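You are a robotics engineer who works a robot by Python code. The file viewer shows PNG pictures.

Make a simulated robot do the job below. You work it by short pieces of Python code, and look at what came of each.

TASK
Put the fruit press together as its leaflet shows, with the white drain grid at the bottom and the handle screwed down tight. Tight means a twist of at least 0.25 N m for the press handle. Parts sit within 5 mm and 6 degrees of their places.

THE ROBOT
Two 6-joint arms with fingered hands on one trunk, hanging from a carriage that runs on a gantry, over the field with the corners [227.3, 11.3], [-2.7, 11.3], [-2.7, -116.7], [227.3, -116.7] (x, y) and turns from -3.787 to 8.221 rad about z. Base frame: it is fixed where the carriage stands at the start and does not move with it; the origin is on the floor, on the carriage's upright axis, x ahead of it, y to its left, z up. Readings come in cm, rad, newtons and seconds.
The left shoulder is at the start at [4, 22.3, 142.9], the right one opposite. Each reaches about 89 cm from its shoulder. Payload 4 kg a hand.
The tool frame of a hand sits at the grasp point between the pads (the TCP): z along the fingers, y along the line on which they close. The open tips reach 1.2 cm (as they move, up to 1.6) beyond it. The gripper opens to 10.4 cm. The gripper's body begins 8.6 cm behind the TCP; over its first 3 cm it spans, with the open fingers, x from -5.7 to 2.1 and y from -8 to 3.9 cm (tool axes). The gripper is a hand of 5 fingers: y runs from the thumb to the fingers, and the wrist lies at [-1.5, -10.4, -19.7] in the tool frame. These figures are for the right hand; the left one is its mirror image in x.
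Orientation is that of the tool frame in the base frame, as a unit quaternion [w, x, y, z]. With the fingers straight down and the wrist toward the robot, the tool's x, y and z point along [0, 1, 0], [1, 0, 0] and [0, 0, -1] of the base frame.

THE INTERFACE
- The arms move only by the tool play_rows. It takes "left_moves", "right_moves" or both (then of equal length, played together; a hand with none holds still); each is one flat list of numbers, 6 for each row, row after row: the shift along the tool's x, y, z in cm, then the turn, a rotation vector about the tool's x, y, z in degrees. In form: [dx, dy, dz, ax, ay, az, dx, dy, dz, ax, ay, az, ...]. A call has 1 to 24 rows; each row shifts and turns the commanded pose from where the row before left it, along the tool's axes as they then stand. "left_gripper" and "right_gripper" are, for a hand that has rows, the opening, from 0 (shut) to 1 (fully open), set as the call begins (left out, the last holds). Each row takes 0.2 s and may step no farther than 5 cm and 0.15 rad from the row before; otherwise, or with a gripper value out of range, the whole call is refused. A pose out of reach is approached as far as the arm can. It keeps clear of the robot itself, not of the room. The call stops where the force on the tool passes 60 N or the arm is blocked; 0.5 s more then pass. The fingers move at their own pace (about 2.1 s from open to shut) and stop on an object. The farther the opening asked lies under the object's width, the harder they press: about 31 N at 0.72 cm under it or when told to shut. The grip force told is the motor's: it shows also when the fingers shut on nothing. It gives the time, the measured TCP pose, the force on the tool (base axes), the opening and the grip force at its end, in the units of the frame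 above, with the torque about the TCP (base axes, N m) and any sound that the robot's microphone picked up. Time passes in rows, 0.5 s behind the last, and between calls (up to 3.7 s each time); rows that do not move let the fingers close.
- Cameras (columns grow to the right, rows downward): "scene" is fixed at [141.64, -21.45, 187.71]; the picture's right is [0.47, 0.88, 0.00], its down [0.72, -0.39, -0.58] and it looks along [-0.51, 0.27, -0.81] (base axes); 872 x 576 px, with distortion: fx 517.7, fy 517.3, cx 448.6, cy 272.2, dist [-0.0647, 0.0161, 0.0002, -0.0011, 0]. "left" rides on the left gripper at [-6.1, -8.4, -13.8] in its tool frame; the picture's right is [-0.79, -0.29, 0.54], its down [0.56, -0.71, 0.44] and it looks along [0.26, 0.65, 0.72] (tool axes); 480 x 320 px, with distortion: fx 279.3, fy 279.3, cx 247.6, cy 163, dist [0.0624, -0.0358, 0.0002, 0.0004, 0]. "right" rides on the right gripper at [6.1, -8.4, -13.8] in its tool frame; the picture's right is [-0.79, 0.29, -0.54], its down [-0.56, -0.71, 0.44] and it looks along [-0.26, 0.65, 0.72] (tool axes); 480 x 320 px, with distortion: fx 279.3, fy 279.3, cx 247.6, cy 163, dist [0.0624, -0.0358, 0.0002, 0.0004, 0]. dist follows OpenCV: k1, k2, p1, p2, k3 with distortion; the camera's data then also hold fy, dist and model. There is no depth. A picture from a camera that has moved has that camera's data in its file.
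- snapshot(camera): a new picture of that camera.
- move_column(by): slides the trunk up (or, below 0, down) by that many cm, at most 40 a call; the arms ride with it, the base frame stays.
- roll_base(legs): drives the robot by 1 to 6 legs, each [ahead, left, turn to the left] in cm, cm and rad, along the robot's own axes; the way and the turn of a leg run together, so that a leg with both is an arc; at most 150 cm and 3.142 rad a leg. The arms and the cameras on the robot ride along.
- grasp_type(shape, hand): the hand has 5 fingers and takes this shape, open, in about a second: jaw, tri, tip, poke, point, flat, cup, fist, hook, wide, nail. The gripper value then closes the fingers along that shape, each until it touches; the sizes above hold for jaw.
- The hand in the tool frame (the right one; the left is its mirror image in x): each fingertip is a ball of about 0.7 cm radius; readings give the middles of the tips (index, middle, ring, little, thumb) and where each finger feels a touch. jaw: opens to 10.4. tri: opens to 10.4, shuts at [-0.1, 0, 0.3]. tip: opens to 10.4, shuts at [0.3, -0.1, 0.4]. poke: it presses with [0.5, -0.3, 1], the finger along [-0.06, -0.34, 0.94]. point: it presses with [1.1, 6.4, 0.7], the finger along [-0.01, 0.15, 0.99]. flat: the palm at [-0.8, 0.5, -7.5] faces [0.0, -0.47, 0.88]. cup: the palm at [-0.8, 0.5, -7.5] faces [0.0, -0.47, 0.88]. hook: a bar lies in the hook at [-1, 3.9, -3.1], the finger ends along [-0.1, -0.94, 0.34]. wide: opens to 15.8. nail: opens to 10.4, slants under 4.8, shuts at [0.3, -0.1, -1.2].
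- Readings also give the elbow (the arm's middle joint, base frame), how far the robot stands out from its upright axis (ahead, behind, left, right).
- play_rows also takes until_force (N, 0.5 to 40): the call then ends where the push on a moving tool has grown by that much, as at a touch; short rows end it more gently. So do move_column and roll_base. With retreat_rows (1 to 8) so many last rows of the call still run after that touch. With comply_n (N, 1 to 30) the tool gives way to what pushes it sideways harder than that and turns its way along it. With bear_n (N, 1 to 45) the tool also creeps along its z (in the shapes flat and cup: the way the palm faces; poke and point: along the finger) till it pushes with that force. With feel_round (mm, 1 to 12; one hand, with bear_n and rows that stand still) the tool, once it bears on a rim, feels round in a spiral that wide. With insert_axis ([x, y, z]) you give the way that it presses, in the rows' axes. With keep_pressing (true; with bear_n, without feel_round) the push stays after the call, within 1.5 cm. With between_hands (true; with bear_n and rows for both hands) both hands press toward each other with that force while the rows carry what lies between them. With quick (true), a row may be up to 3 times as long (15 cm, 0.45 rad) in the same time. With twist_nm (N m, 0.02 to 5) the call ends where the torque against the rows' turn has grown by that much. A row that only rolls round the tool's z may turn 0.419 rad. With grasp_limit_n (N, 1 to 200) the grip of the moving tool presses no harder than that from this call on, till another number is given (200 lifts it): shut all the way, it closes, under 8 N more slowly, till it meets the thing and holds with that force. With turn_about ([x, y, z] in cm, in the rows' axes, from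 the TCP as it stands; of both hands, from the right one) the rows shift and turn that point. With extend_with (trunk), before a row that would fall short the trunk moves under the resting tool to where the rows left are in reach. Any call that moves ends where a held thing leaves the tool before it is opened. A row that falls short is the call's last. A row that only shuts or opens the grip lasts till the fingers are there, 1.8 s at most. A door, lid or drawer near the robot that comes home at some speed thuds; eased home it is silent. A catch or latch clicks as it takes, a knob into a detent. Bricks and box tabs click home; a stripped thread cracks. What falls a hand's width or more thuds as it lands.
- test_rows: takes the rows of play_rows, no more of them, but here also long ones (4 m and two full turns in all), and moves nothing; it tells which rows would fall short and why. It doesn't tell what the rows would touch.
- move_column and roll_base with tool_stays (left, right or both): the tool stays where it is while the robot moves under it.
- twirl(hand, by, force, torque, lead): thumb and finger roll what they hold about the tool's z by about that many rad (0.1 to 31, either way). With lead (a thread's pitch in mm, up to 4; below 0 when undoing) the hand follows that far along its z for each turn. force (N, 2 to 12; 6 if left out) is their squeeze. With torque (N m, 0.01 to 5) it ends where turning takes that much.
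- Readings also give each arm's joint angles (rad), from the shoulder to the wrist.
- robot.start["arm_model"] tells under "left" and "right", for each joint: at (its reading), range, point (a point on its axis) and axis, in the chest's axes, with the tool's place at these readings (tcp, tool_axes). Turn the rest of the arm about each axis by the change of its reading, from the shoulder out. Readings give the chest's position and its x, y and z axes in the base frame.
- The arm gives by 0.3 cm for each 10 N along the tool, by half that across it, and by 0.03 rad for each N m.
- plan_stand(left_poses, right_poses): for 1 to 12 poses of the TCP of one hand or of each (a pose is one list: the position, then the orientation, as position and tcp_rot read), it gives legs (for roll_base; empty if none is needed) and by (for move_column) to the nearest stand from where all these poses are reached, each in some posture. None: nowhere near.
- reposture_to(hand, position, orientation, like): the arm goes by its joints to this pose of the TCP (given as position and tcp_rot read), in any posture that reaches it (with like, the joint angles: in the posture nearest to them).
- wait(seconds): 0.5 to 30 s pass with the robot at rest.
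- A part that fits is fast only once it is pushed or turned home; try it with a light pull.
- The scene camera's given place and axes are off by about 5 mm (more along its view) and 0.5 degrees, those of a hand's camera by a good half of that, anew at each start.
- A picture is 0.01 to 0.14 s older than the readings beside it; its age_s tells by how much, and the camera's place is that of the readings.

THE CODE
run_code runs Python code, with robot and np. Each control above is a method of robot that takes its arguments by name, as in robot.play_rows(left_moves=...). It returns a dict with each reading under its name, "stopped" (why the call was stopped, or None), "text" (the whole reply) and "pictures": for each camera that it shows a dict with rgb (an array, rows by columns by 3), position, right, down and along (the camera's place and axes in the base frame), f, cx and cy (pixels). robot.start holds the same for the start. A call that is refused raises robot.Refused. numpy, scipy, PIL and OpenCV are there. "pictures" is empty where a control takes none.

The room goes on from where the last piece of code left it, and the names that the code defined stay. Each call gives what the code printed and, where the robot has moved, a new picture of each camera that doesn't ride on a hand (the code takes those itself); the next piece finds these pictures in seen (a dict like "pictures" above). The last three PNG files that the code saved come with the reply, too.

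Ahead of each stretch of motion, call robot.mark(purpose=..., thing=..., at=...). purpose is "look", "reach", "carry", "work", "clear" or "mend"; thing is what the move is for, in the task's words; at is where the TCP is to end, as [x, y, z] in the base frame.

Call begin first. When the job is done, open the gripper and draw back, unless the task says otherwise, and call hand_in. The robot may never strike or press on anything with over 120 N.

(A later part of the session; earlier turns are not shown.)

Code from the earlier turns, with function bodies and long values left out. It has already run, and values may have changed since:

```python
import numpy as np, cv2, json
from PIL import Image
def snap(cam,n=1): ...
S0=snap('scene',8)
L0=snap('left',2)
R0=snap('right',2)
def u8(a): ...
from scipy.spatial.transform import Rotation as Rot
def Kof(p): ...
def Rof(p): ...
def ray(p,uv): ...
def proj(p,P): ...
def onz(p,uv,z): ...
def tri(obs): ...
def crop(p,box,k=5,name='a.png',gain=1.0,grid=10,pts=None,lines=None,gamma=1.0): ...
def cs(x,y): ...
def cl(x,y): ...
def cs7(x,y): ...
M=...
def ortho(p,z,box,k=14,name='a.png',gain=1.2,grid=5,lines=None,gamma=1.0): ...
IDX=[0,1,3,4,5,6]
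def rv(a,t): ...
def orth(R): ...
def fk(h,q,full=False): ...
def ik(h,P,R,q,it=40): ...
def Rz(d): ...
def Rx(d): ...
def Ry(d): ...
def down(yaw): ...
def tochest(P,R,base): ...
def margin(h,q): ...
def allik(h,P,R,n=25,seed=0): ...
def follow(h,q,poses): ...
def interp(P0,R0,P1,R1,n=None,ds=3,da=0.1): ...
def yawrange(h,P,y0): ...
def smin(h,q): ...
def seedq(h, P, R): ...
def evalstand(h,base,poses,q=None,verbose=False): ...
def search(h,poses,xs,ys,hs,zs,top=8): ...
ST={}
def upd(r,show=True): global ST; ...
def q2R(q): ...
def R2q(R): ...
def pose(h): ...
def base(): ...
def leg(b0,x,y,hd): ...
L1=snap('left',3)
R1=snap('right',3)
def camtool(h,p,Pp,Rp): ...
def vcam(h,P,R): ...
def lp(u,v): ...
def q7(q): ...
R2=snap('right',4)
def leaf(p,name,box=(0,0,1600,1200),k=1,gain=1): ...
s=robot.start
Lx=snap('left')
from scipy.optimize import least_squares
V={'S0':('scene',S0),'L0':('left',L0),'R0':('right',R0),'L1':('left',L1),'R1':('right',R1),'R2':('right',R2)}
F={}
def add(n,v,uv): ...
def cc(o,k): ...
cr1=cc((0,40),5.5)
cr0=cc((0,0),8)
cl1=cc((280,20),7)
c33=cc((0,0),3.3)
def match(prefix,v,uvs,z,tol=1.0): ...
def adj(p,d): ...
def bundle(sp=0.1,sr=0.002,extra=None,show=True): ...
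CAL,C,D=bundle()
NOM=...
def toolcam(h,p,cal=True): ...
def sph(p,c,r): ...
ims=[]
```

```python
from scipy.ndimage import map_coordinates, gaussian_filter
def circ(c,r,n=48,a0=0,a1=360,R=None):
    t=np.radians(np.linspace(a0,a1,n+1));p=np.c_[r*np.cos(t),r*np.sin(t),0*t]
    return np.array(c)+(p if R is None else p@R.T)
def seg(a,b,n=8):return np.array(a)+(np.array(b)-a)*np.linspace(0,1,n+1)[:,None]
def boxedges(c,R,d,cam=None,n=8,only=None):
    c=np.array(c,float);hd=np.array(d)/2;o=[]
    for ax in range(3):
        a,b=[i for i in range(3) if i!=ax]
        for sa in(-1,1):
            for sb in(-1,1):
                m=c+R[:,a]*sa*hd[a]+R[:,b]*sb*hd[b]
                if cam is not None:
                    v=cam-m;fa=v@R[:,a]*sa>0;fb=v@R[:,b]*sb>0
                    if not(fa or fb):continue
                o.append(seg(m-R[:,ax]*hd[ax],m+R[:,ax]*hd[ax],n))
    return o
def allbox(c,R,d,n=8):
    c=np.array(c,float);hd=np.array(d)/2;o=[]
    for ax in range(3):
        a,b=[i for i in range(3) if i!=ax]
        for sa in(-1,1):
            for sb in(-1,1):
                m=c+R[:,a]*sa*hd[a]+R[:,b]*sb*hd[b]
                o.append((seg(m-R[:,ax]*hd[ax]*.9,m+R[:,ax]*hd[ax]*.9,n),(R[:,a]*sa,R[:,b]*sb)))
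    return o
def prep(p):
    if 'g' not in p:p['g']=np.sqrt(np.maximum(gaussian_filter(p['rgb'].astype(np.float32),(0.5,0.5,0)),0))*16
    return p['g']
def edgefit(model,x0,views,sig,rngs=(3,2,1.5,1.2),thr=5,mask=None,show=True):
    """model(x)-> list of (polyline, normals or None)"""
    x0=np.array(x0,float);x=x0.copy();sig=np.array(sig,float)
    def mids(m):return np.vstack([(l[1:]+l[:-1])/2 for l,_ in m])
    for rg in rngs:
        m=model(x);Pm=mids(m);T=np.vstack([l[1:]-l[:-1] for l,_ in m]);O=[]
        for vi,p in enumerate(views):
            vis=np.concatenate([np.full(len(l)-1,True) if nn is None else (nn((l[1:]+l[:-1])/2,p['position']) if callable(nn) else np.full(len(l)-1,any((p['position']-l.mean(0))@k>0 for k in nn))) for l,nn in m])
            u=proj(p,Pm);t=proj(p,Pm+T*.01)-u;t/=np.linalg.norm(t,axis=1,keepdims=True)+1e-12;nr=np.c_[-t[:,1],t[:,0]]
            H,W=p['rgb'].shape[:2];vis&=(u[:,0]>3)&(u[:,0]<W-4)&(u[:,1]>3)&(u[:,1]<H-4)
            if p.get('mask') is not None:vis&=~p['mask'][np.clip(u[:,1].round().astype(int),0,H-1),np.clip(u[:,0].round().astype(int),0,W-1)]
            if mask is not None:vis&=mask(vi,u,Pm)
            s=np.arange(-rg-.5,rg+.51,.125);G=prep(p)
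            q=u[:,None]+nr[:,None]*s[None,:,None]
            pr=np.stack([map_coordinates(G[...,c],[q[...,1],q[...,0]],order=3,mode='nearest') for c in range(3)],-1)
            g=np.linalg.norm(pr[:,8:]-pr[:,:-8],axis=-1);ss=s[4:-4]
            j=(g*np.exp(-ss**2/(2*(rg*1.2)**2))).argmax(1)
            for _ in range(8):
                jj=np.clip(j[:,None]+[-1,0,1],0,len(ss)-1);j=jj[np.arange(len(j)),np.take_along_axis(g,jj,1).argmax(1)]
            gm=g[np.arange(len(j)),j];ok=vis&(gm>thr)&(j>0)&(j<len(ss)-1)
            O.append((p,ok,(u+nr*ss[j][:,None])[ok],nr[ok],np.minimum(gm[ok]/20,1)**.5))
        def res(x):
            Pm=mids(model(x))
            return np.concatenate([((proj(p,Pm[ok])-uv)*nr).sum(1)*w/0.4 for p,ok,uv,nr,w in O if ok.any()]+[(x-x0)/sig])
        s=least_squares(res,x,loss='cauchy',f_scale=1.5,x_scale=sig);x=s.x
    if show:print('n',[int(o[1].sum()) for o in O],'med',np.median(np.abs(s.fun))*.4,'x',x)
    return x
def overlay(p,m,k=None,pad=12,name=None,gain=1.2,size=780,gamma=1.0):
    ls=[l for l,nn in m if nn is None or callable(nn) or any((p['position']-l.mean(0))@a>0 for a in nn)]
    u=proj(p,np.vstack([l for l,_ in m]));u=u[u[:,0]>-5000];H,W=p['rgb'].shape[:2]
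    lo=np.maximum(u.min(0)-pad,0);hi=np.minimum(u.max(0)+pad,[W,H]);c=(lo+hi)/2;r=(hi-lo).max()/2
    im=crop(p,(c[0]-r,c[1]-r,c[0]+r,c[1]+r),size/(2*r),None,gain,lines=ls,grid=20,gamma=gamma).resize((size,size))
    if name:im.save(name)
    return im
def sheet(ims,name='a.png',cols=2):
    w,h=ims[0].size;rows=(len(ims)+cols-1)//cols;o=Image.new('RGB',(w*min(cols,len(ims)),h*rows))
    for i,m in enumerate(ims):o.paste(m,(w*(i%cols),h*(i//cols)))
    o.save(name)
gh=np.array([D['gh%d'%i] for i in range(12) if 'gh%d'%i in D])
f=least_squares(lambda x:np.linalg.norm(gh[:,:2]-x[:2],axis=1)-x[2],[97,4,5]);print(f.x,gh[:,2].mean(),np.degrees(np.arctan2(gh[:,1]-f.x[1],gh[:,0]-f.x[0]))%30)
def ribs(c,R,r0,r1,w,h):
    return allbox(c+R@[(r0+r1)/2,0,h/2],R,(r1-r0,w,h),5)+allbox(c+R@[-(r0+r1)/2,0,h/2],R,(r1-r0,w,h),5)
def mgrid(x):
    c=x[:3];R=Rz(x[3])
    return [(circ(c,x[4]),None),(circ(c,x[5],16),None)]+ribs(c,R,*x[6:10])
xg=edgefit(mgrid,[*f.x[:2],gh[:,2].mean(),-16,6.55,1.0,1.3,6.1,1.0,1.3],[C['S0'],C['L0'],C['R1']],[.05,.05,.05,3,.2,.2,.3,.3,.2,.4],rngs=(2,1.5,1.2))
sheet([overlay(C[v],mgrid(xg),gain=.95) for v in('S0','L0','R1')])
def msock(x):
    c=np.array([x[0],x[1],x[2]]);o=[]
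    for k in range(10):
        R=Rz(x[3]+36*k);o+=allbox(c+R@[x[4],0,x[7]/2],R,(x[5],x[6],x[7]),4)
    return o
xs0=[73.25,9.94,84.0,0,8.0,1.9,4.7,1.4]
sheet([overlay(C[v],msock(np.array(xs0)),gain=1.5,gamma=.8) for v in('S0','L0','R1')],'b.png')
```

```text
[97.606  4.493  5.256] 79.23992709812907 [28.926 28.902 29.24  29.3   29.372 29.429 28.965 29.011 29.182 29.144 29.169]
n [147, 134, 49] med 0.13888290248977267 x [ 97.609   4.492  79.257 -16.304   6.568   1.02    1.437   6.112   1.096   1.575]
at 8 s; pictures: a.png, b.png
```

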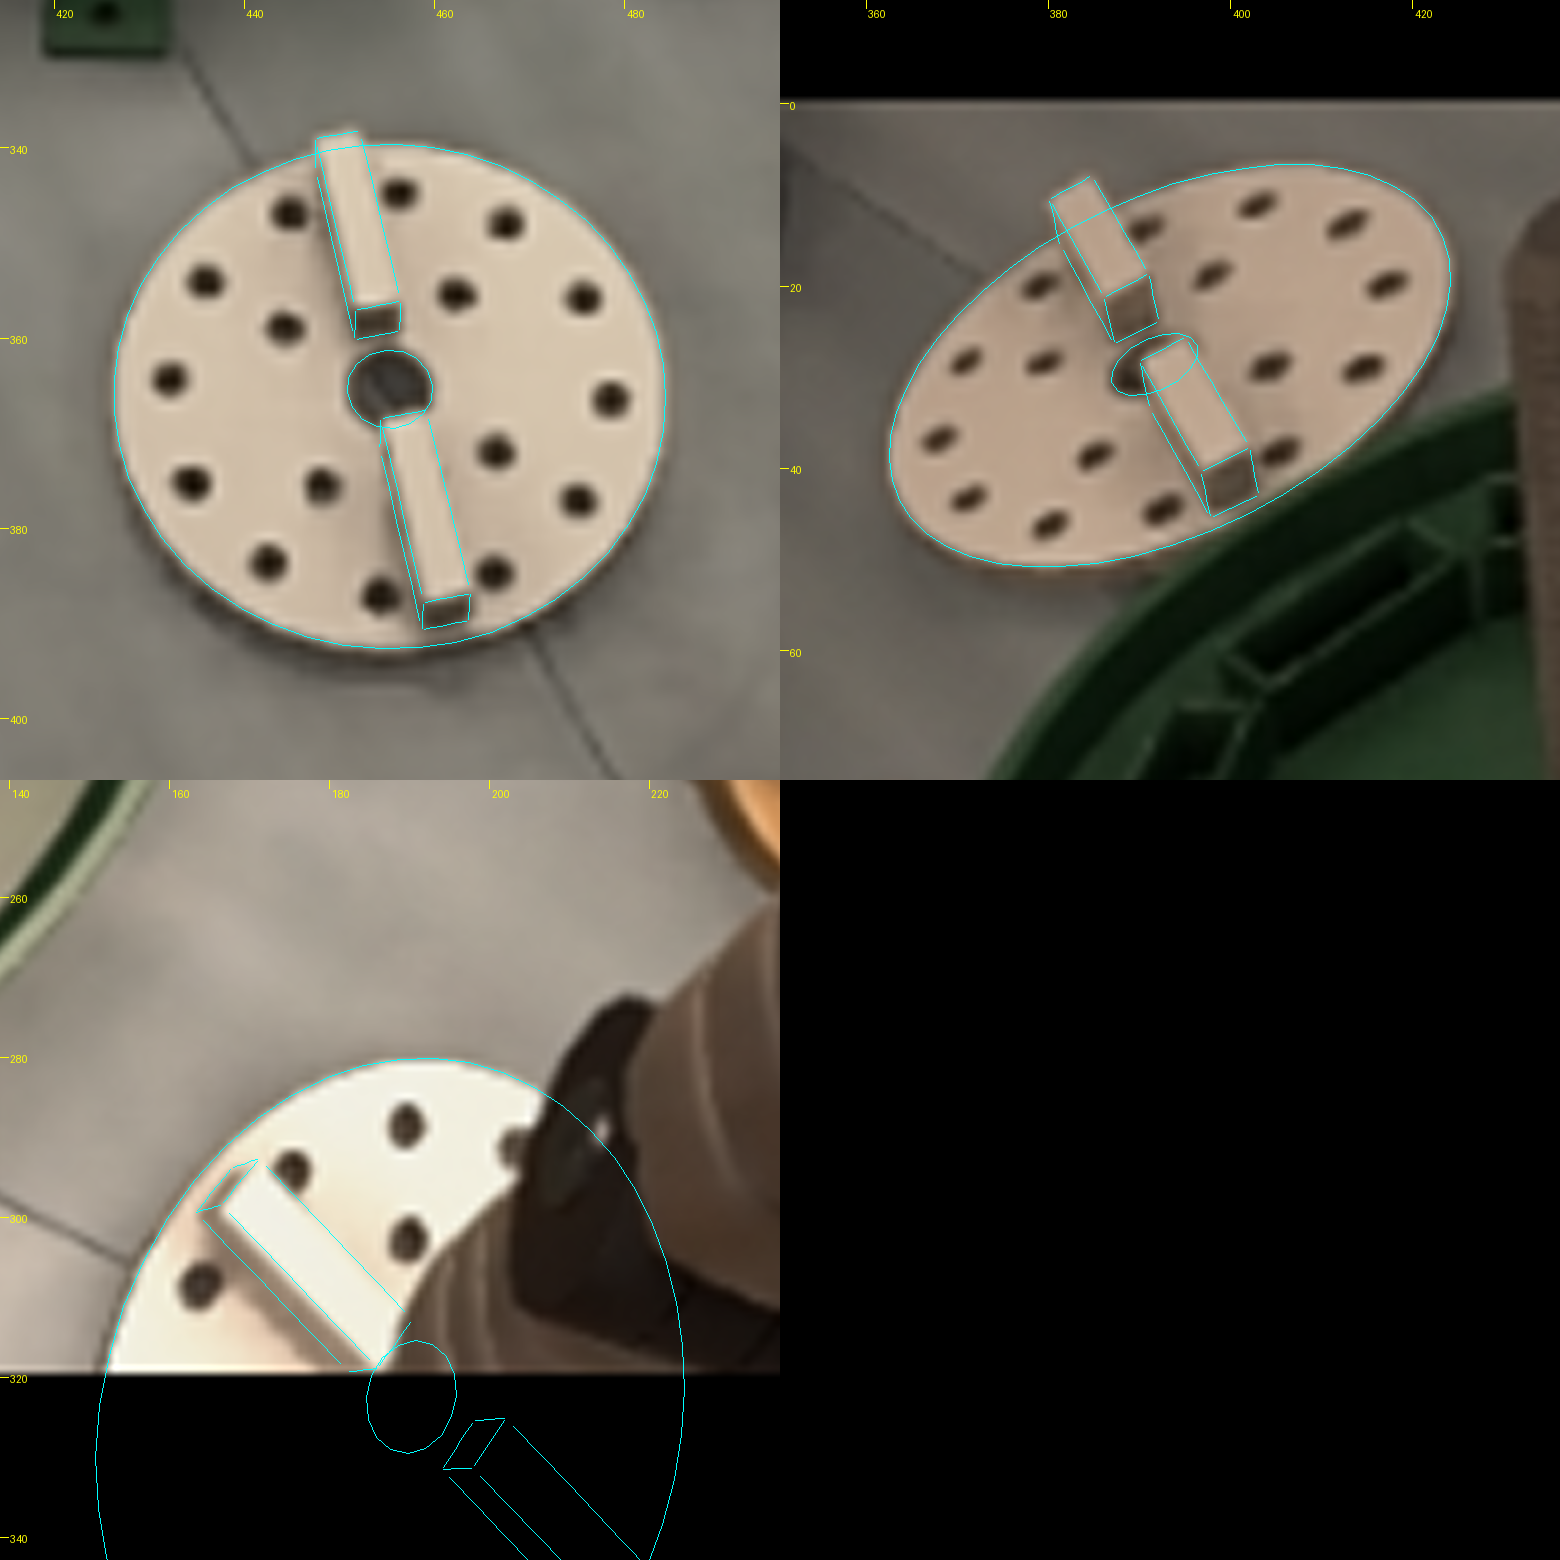

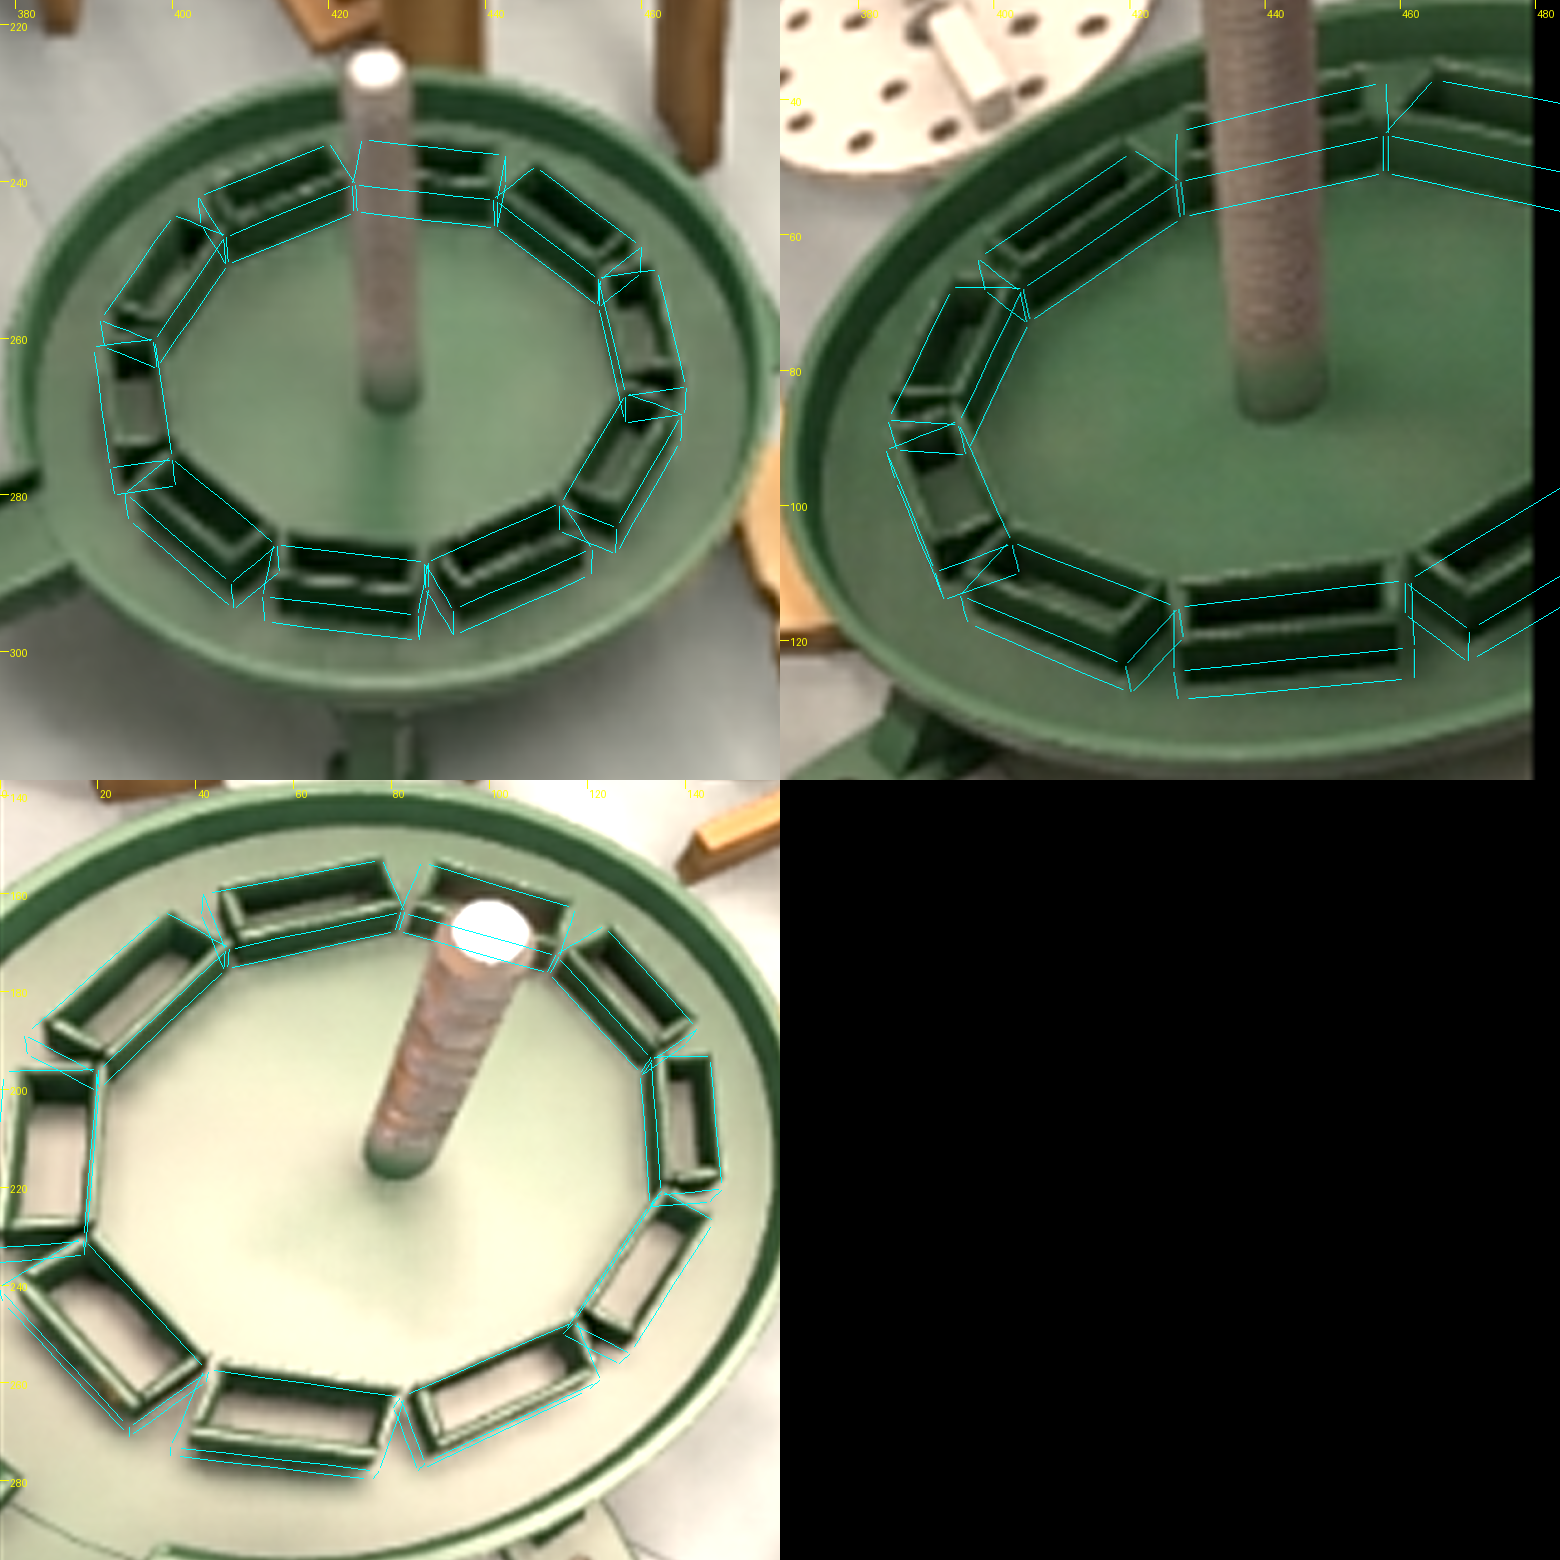

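```python
xs=edgefit(msock,[73.25,9.94,84.3,0,7.9,1.75,4.3,1.5],[C['S0'],C['L0'],C['R1']],[.1,.1,.3,2,.2,.2,.2,.2],rngs=(1.5,1.2,1.2,1))
def cyl_sil(c,r,z0,z1,cam,n=8):
    d=(cam-c)[:2];L=np.linalg.norm(d);a=np.arctan2(d[1],d[0]);b=np.arccos(r/L)
    return [(seg([c[0]+r*np.cos(a+s*b),c[1]+r*np.sin(a+s*b),z0],[c[0]+r*np.cos(a+s*b),c[1]+r*np.sin(a+s*b),z1],n),(lambda P,cp,cam=cam:np.full(len(P),np.allclose(cp,cam)))) for s in(-1,1)]
def mspin(x):
    o=[(circ([x[0],x[1],x[2]],x[3],16),None)]
    for v in('S0','L0','R1'):o+=cyl_sil(np.array([x[0],x[1],0]),x[4],86,99,C[v]['position'])
    return o
xsp=edgefit(mspin,[73.25,9.94,99.65,.68,.9],[C['S0'],C['L0'],C['R1']],[.1,.1,.2,.1,.1],rngs=(1.5,1.2))
sheet([overlay(C[v],msock(xs),gain=1.5,gamma=.8) for v in('S0','L0','R1')]+[overlay(C['R1'],mspin(xsp)[:1]+mspin(xsp)[-2:])],'a.png')
ZT=78.55
def mstave(x):return allbox([x[0],x[1],x[3]+x[6]/2],Rz(x[2]),(x[4],x[5],x[6]),6)
STV={};ims=[]
for n,x0,vs in(('s1',[81.77,29.26,62],('S0','L0','R1')),('s2',[64.43,25.68,-5],('S0','L0','R1')),('s3',[59.04,18.64,50],('S0','L0','R1')),('s4',[26.15,20.04,25],('S0','L1')),('s5',[21.99,11.07,-28],('S0','L1'))):
    STV[n]=edgefit(mstave,x0+[ZT,3.4,1.05,10.6],[C[v] for v in vs],[.2,.2,8,.2,.15,.1,.2])
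    ims+=[overlay(C[v],mstave(STV[n]),size=390,pad=5) for v in vs]
sheet(ims,'b.png',4)
```

```text
n [290, 189, 286] med 0.24939260270196498 x [73.317  9.943 84.273 -0.056  7.857  1.753  4.158  1.794]
n [30, 28, 32] med 0.19517263490498651 x [73.279  9.979 99.7    0.756  0.972]
n [53, 48, 53] med 0.17004543690250296 x [81.826 29.313 57.62  78.524  3.423  1.066 10.62 ]
n [50, 54, 53] med 0.19010337994912094 x [64.436 25.727 -6.398 78.502  3.41   1.128 10.622]
n [41, 42, 48] med 0.17735467057557308 x [59.028 18.735 54.704 78.44   3.459  1.088 10.702]
n [53, 46] med 0.2093697474741929 x [26.004 19.691 30.034 79.146  3.393  1.067 10.767]
n [44, 38] med 0.2991447659277625 x [ 22.029  11.016 -28.822  78.003   3.382   0.957  10.878]
at 8 s; pictures: a.png, b.png
```

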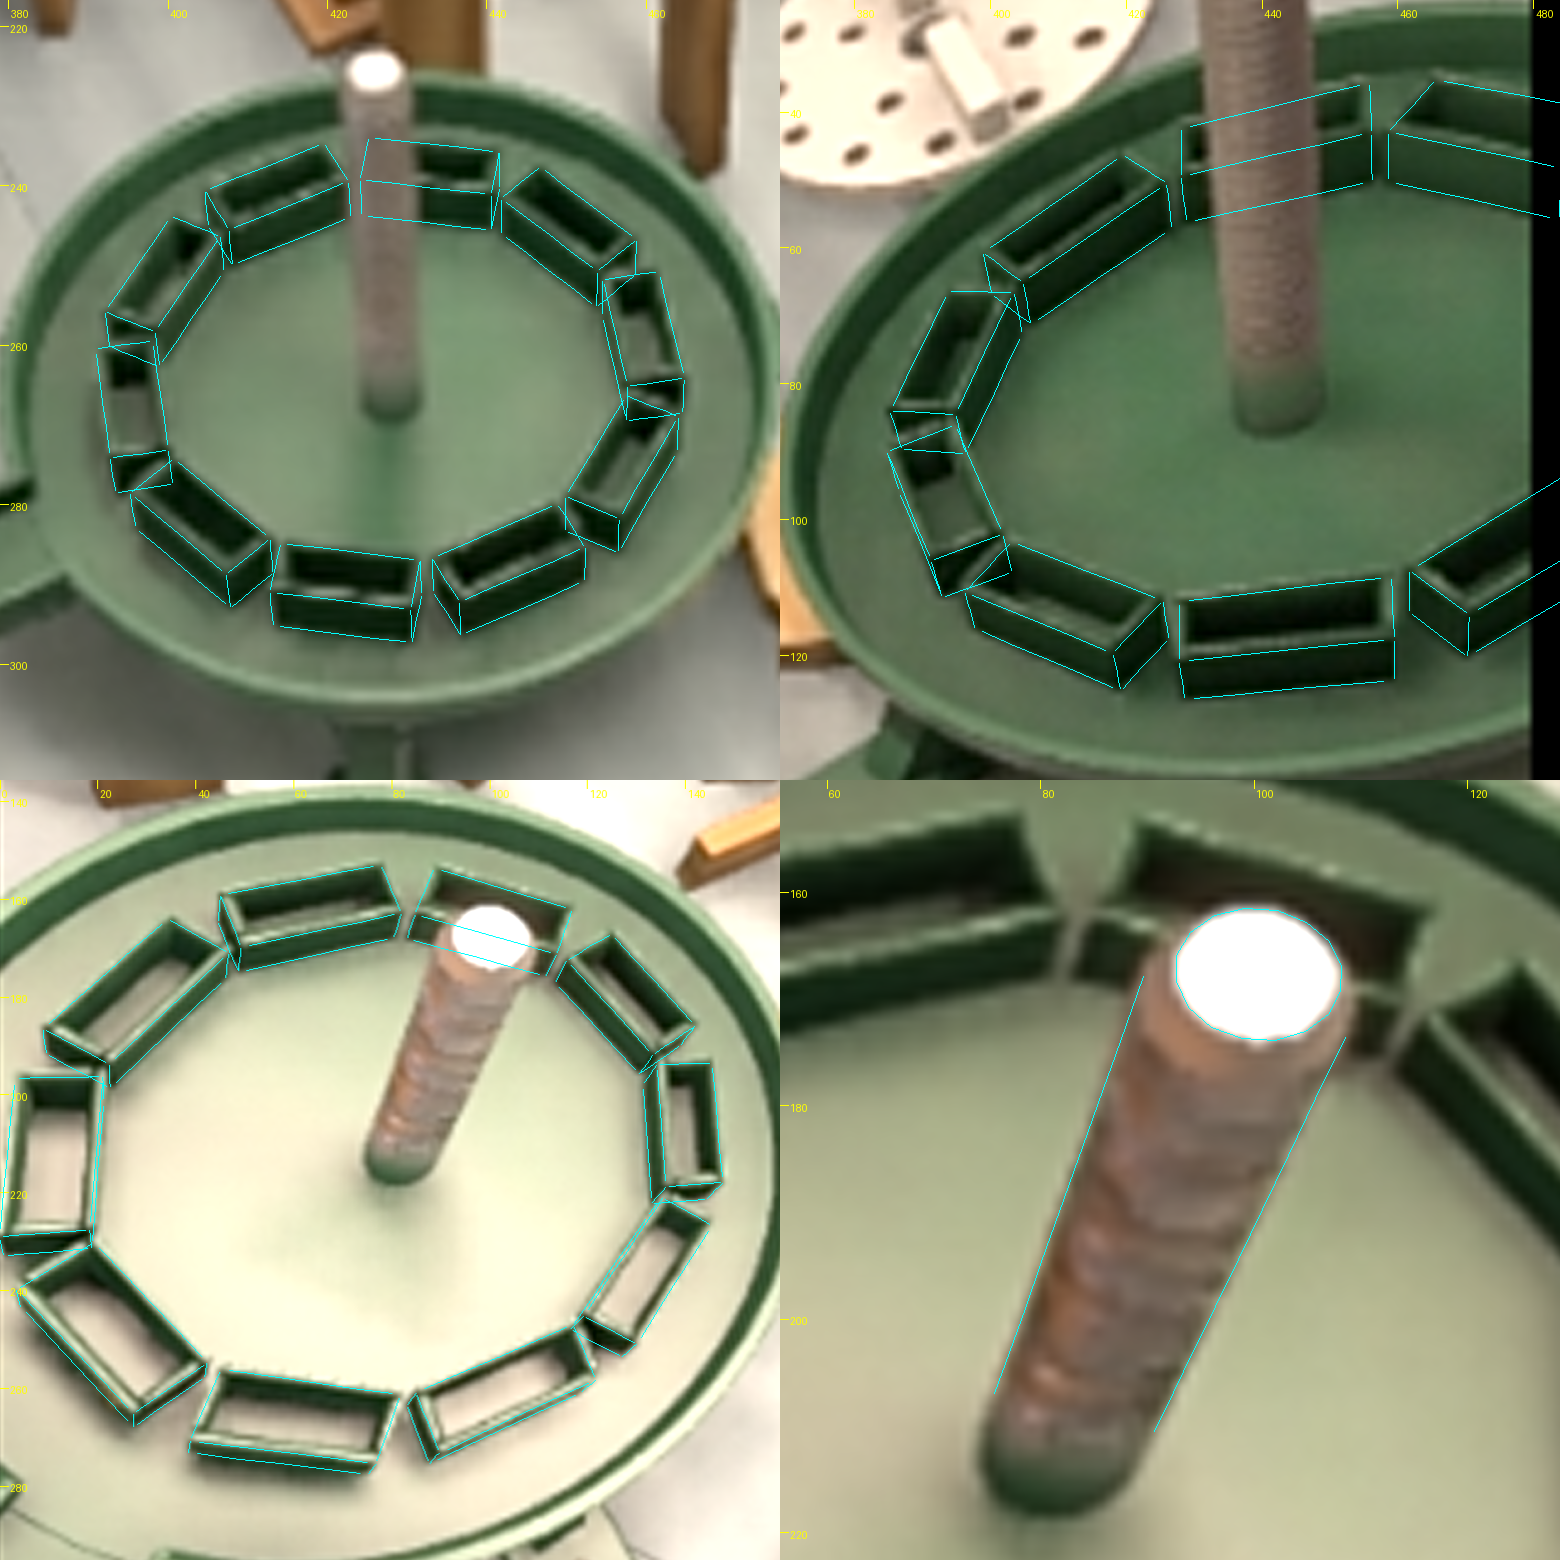

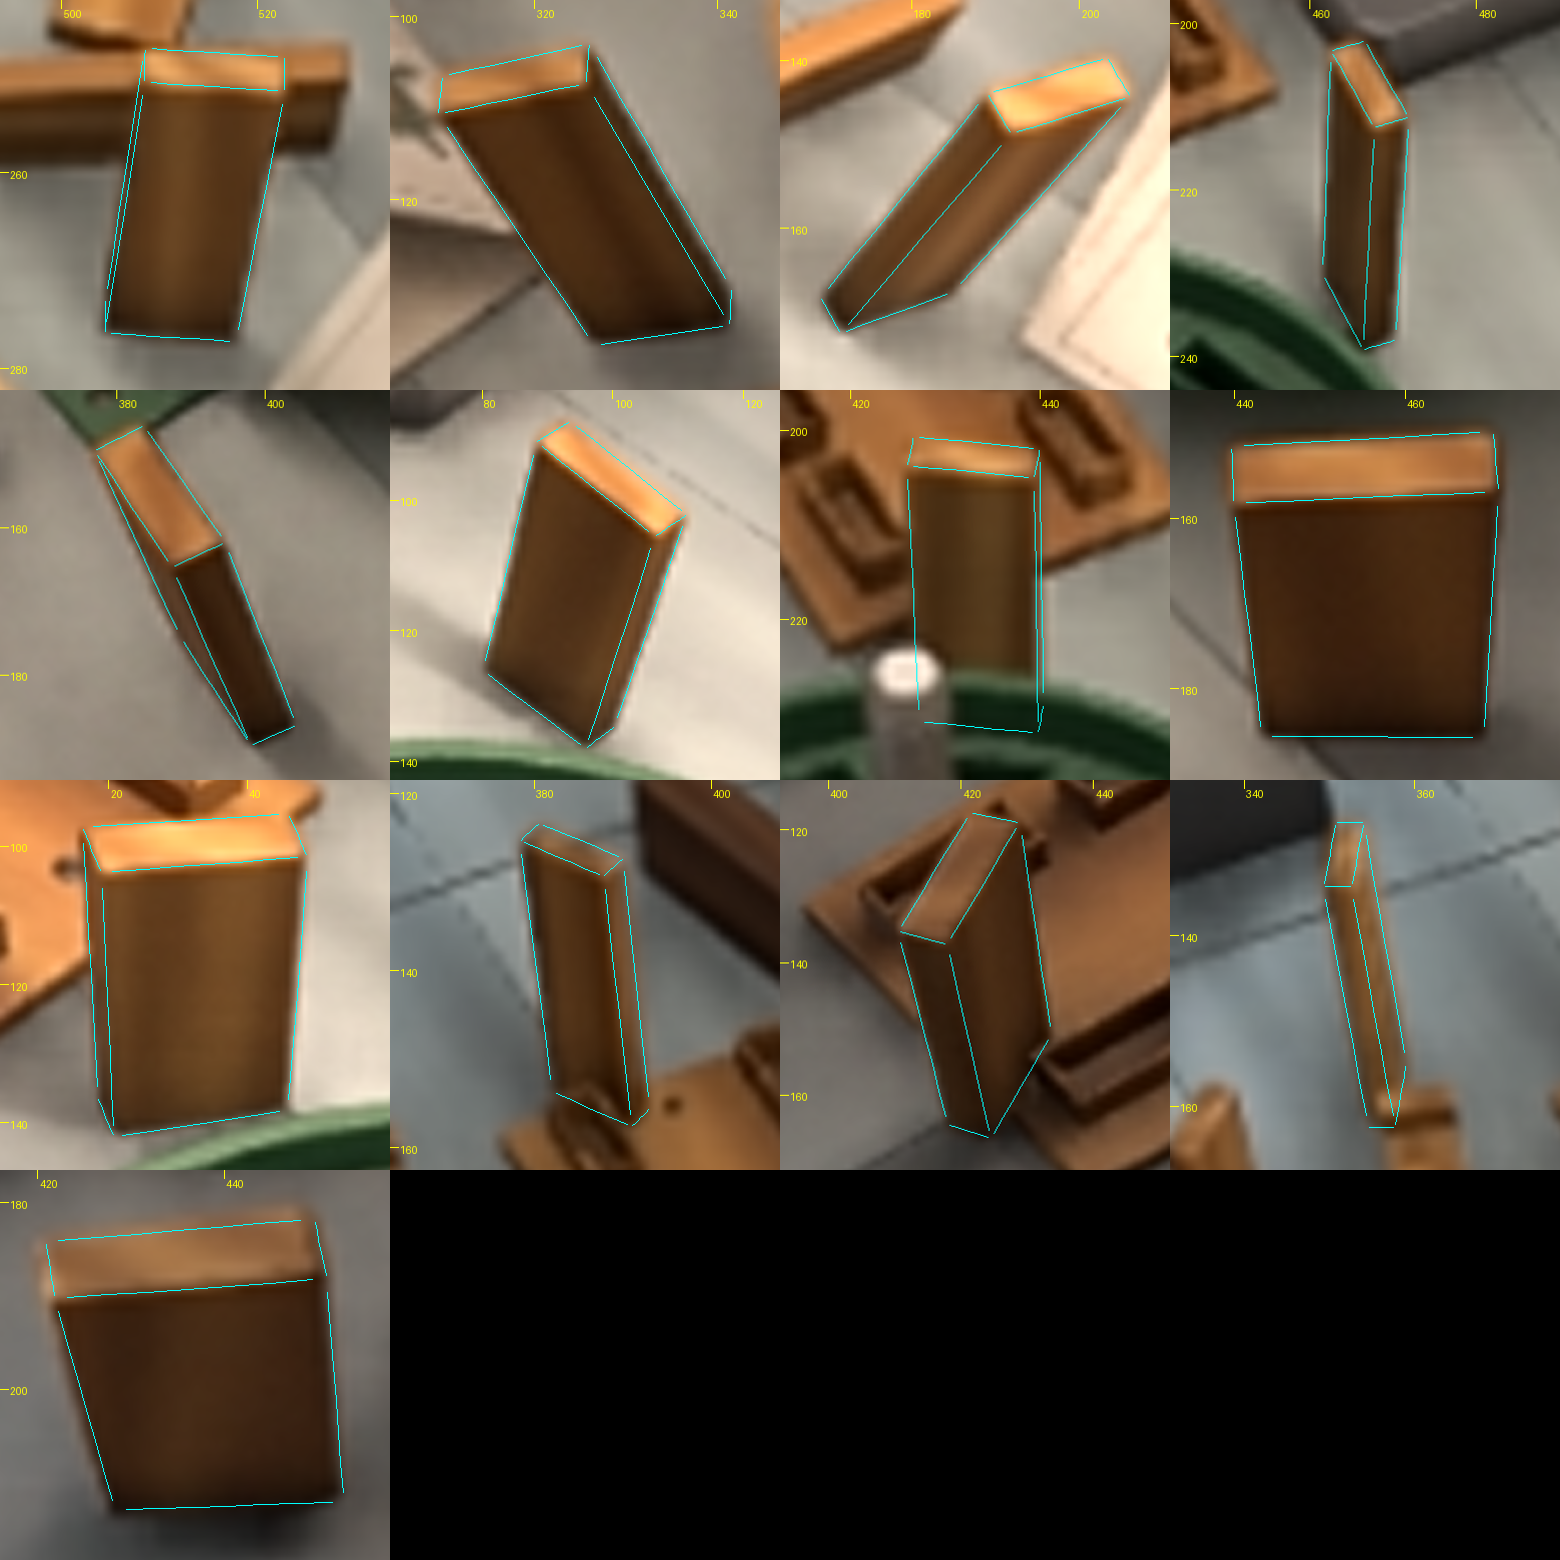

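```python
from scipy.spatial.transform import Slerp
def path(P0,R0,wps,v=3.5,w=0.12,blend=3.0,vend=None,vstart=None):
    """dense blended path -> list of poses, one per row"""
    Ps=[np.array(P0,float)]+[np.array(p,float) for p,_ in wps];Rs=[R0]+[r for _,r in wps]
    dp=[];dr=[]
    for i in range(len(Ps)-1):
        r=Rot.from_matrix(Rs[i+1]@Rs[i].T).as_rotvec()
        n=max(2,int(np.linalg.norm(Ps[i+1]-Ps[i])/0.05),int(np.linalg.norm(r)/0.002))
        t=np.arange(n)/n
        dp.append(Ps[i]+(Ps[i+1]-Ps[i])*t[:,None]);dr.append((Rot.from_rotvec(r*t[:,None])*Rot.from_matrix(Rs[i])).as_quat())
    dp=np.vstack(dp+[Ps[-1][None]]);dq=np.vstack(dr+[Rot.from_matrix(Rs[-1]).as_quat()[None]])
    for i in range(1,len(dq)):
        if dq[i]@dq[i-1]<0:dq[i]*=-1
    k=min(int(blend/0.05),len(dp)-1)
    if k>1 and len(wps)>1:
        def sm(a):
            e=np.vstack([2*a[0]-a[k:0:-1],a,2*a[-1]-a[-2:-k-2:-1]]);ker=np.ones(2*k+1)/(2*k+1)
            return np.stack([np.convolve(e[:,j],ker,'valid') for j in range(a.shape[1])],1)
        dp=sm(dp);dq=sm(dq)
    rot=Rot.from_quat(dq)
    c=np.r_[0,np.cumsum(np.maximum(np.linalg.norm(np.diff(dp,axis=0),axis=1)/v,(rot[1:]*rot[:-1].inv()).magnitude()/w)+1e-9)]
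    T=c[-1]
    if T<=1.0: ts=[T]
    else:
        n=int(np.ceil(T))
        while True:
            sp=np.ones(n)
            if n>=3: sp[0]=.5;sp[-1]=.35
            if n>=5: sp[1]=.85;sp[-2]=.7
            if sp.sum()>=T:break
            n+=1
        ts=np.cumsum(sp)/sp.sum()*T
    ii=[min(np.searchsorted(c,t-1e-9),len(c)-1) for t in ts];ii[-1]=len(c)-1
    return [(dp[i],rot[i].as_matrix()) for i in ii]
def torows(P,R,poses):
    o=[]
    for p,r in poses:
        o+=list(R.T@(p-P))+list(np.degrees(Rot.from_matrix(R.T@r).as_rotvec()));P,R=p,r
    return [float(x) for x in o]
def curq(h):return np.array(ST[h+'_joint angles'])[IDX]
def brief(h):
    P,R=pose(h)
    print(h,'t',ST['time_s'],'P',P,'yaw %.1f'%np.degrees(np.arctan2(R[1,1],R[0,1])),'z-axis',R[:,2],'F',ST[h+'_contact_force'],'T',ST[h+'_torque'],'w',ST[h+'_width'],'g',ST[h+'_gripper_force'],'stopped:',ST['stopped'])
    known=('time_s','left_position','left_tcp','left_contact_force','left_torque','left_width','left_gripper_force','left_shape','left_fingertips','left_joint','left_elbow','right_position','right_tcp','right_contact_force','right_torque','right_width','right_gripper_force','right_shape','right_fingertips','right_joint','right_elbow','trunk travel','robot x','stands out','chest')
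    for l in ST['text'].split('\n'):
        if not l.startswith(known):print('   ',l)
CMD={}
def check(h,poses,b=None,q=None):
    b=b or base();qs,ok=follow(h,curq(h) if q is None else q,[tochest(p,r,b) for p,r in poses])
    return ok,(round(min(margin(h,x) for x in qs),2),round(min(smin(h,x) for x in qs),2),qs[-1]) if qs else None
def go(h,wps,grip=None,v=3.5,w=0.12,blend=3.0,hold=0,dry=False,start=None,quiet=False,**kw):
    P,R=start or CMD.get(h) or pose(h)
    ps=path(P,R,wps,v,w,blend) if wps else []
    ps+=[ps[-1] if ps else (P,R)]*hold
    ok,info=check(h,ps)
    if dry or not ok:
        print('rows',len(ps),'ok',ok,info)
        if not ok and not dry:raise Exception('not reachable')
        return ps
    for i in range(0,len(ps),24):
        a={h+'_moves':torows(P,R,ps[i:i+24])}
        if grip is not None and i==0:a[h+'_gripper']=float(grip)
        r=upd(robot.play_rows(**a,**kw),False)
        P,R=ps[min(i+23,len(ps)-1)]
        if r['stopped']:break
    CMD[h]=None if (r['stopped'] or 'bear_n' in kw or 'comply_n' in kw) else (P,R)
    if not quiet:brief(h)
    return r
def pic(h,n=3):
    p=snap(h,n);q=adj(p,CAL[h]);q['raw']=p
    if h!='scene':q['pose']=pose(h)
    return q
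robot.mark(purpose='reach',thing='white drain grid',at=[101.45,3.39,80.5])
upd(robot.grasp_type(shape='tri',hand='right'),False);print(ST['right_fingertips'])
GC=np.array([97.61,4.49,79.26]);gy=-16.0
Pg=GC+Rz(gy)@[4.0,0,0]
go('right',[(Pg+[0,0,7],down(90+gy))],grip=0.32)
print(ST['right_fingertips'],CMD['right'][0])
R3=pic('right')
crop(R3,(0,0,480,320),3.3,'a.png',1.0,grid=20,lines=[l for l,_ in mgrid(xg)])
```

```text
[[1.13, 5.8, 0.26], [-1.0, 5.88, 0.44], [-2.6, -0.63, -5.33], [-4.27, -0.97, -5.82], [0.02, -5.87, 0.22]]
right t 10.8 P [101.26   3.37  86.27] yaw 74.0 z-axis [-0.001 -0.004 -1.   ] F [-0.1, 0.0, -0.5] T [-0.02, -0.01, 0.01] w 3.26 g 0.1 stopped: None
    right joints allow a turn about the tool's z of: [1.745, -0.873]
[[0.79, 2.28, 0.4], [-0.92, 2.26, 0.42], [-2.66, -0.75, -5.53], [-4.18, -1.02, -6.11], [0.01, -2.5, 0.25]] [101.455   3.387  86.26 ]
at 11 s; pictures: scene, a.png
```

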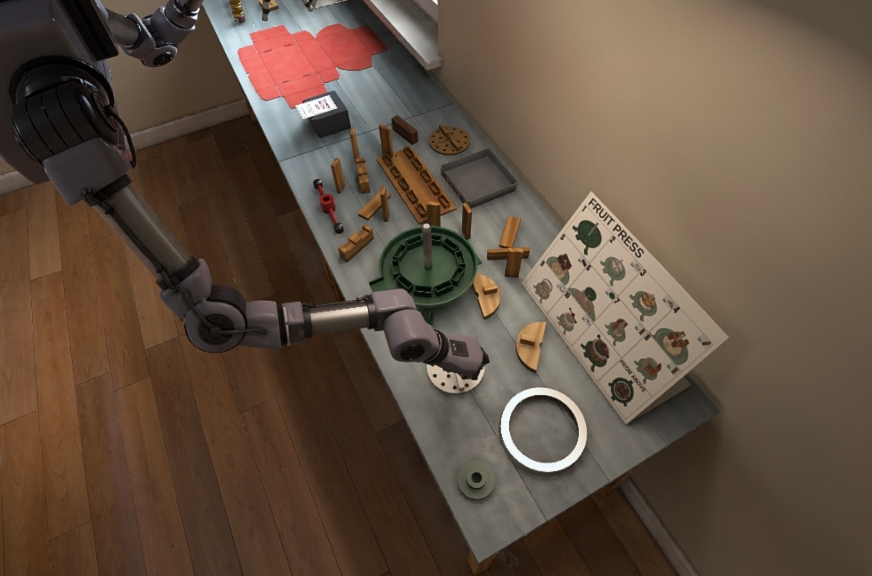

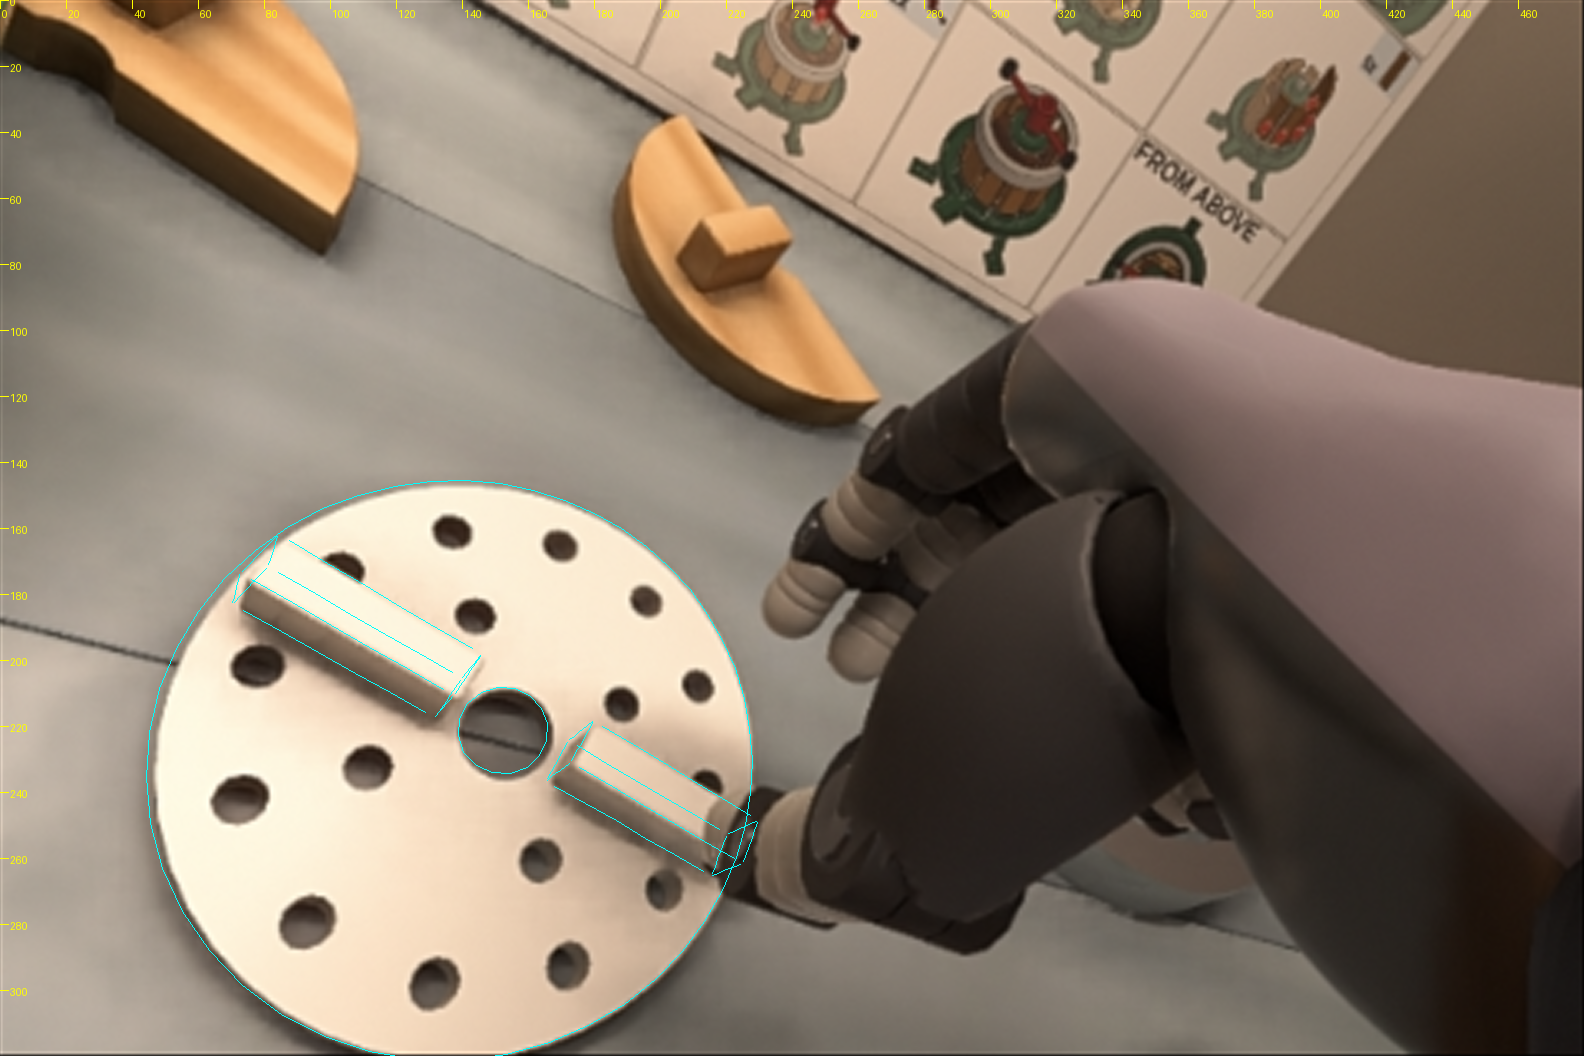

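```python
def blob(p,uv,r):
    g=p['rgb'].mean(2);uv=np.array(uv,float)
    Y,X=np.mgrid[:g.shape[0],:g.shape[1]]
    for _ in range(3):
        d=np.hypot(X-uv[0],Y-uv[1]);m=d<r;bg=np.median(g[(d>=r)&(d<r+2)]);lo=np.percentile(g[m],25)
        w=np.clip((bg*.9-g)/(bg*.9-(lo*.6+bg*.4)),0,1)*m;uv=np.array([(w*X).sum(),(w*Y).sum()])/w.sum()
    return uv
V['R3']=('right',R3['raw'])
for a,r in[((452,531),8),((560,546),8),((646,601),7),((698,685),7),((622,704),8),((475,615),8),((368,766),10),((240,798),11),((307,921),11),((435,983),10),((568,965),9),((541,860),9),((664,888),8)]:
    uv=blob(R3,c33(*a),r)
    n=min((np.linalg.norm(proj(R3,D[n])[0]-uv),n) for n in D if n.startswith('gh'))
    if n[0]<5:add(n[1],'R3',uv)
add('half2tip','R3',c33(683,116));add('half1tip','R3',c33(334,213))
add('half2tipb','R3',c33(880,400));add('half2tipb','S0',cs(1058,1077))
CAL,C,D=bundle(show=False);print(CAL,D['gh0'],D['spindle_top'],D['st_top'],D['st5_top'])
xg=edgefit(mgrid,[97.61,4.49,D['gh0'][2],-16,6.5,1.05,1.44,6.1,1.05,1.35],[C['S0'],C['L0'],C['R3']],[.1,.1,.05,3,.2,.2,.3,.3,.2,.4],rngs=(2,1.5,1.2))
def mhalf(x):
    # x,y of the disc centre, heading of the handle, z bottom, thickness, radius, offset, handle r0,r1,w,h
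    c=np.array([x[0],x[1],x[3]]);R=Rz(x[2]);t,r,o=x[4:7];a=np.degrees(np.arccos(o/r));e=np.sqrt(r*r-o*o);up=np.array([0,0,t])
    m=[(circ(c+up,r,24,-a,a,R),None),(circ(c,r,24,-a,a,R),lambda P,cp:((cp-P)[:,:2]*(P-c)[:,:2]).sum(1)>0)]
    for s in(-1,1):
        m+=[(seg(c+up+R@[o,s*1.2,0],c+up+R@[o,s*e,0],6),None),(seg(c+R@[o,s*1.2,0],c+R@[o,s*e,0],6),(-R[:,0],))]
    return m+allbox(c+up+R@[(x[7]+x[8])/2,0,x[10]/2],R,(x[8]-x[7],x[9],x[10]),4)
HP={};ims=[]
for n,x0,vs in(('A',[83.6,17.2,79],('S0','L0','R1','R3')),('B',[103,24.3,225],('S0','L0','R2','R3'))):
    HP[n]=edgefit(mhalf,x0+[78.5,1.4,6.5,.65,2.2,5.1,1.4,1.6],[C[v] for v in vs],[.5,.5,4,.1,.2,.1,.1,.3,.3,.2,.3],rngs=(4,3,2,1.5,1.2))
    ims+=[overlay(C[v],mhalf(HP[n]),size=520,pad=5,gain=1) for v in vs]
sheet(ims+[overlay(C['R3'],mgrid(xg),size=520,gain=1)],'a.png',3)
```

```text
{'scene': array([ 0.294,  0.825,  0.79 ,  0.004,  0.001, -0.006]), 'left': array([-0.016,  0.042,  0.009, -0.008,  0.005,  0.003]), 'right': array([-0.099,  0.121, -0.504,  0.004,  0.002, -0.001])} [93.24   7.223 79.075] [73.31   9.962 99.544] [81.858 29.341 89.027] [21.948 11.099 89.028]
n [146, 133, 121] med 0.1700228931212864 x [ 97.74    4.508  79.084 -16.243   6.574   1.084   1.427   6.127   1.108   1.586]
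n [77, 67, 59, 29] med 0.18294884050640475 x [83.454 17.348 76.099 78.246  1.628  6.543  0.684  2.485  5.703  1.404  2.021]
n [81, 86, 9, 90] med 0.17599201282570226 x [103.371  24.77  226.01   78.25    1.641   6.537   0.675   2.371   5.629   1.438   2.077]
at 11 s; pictures: a.png
```

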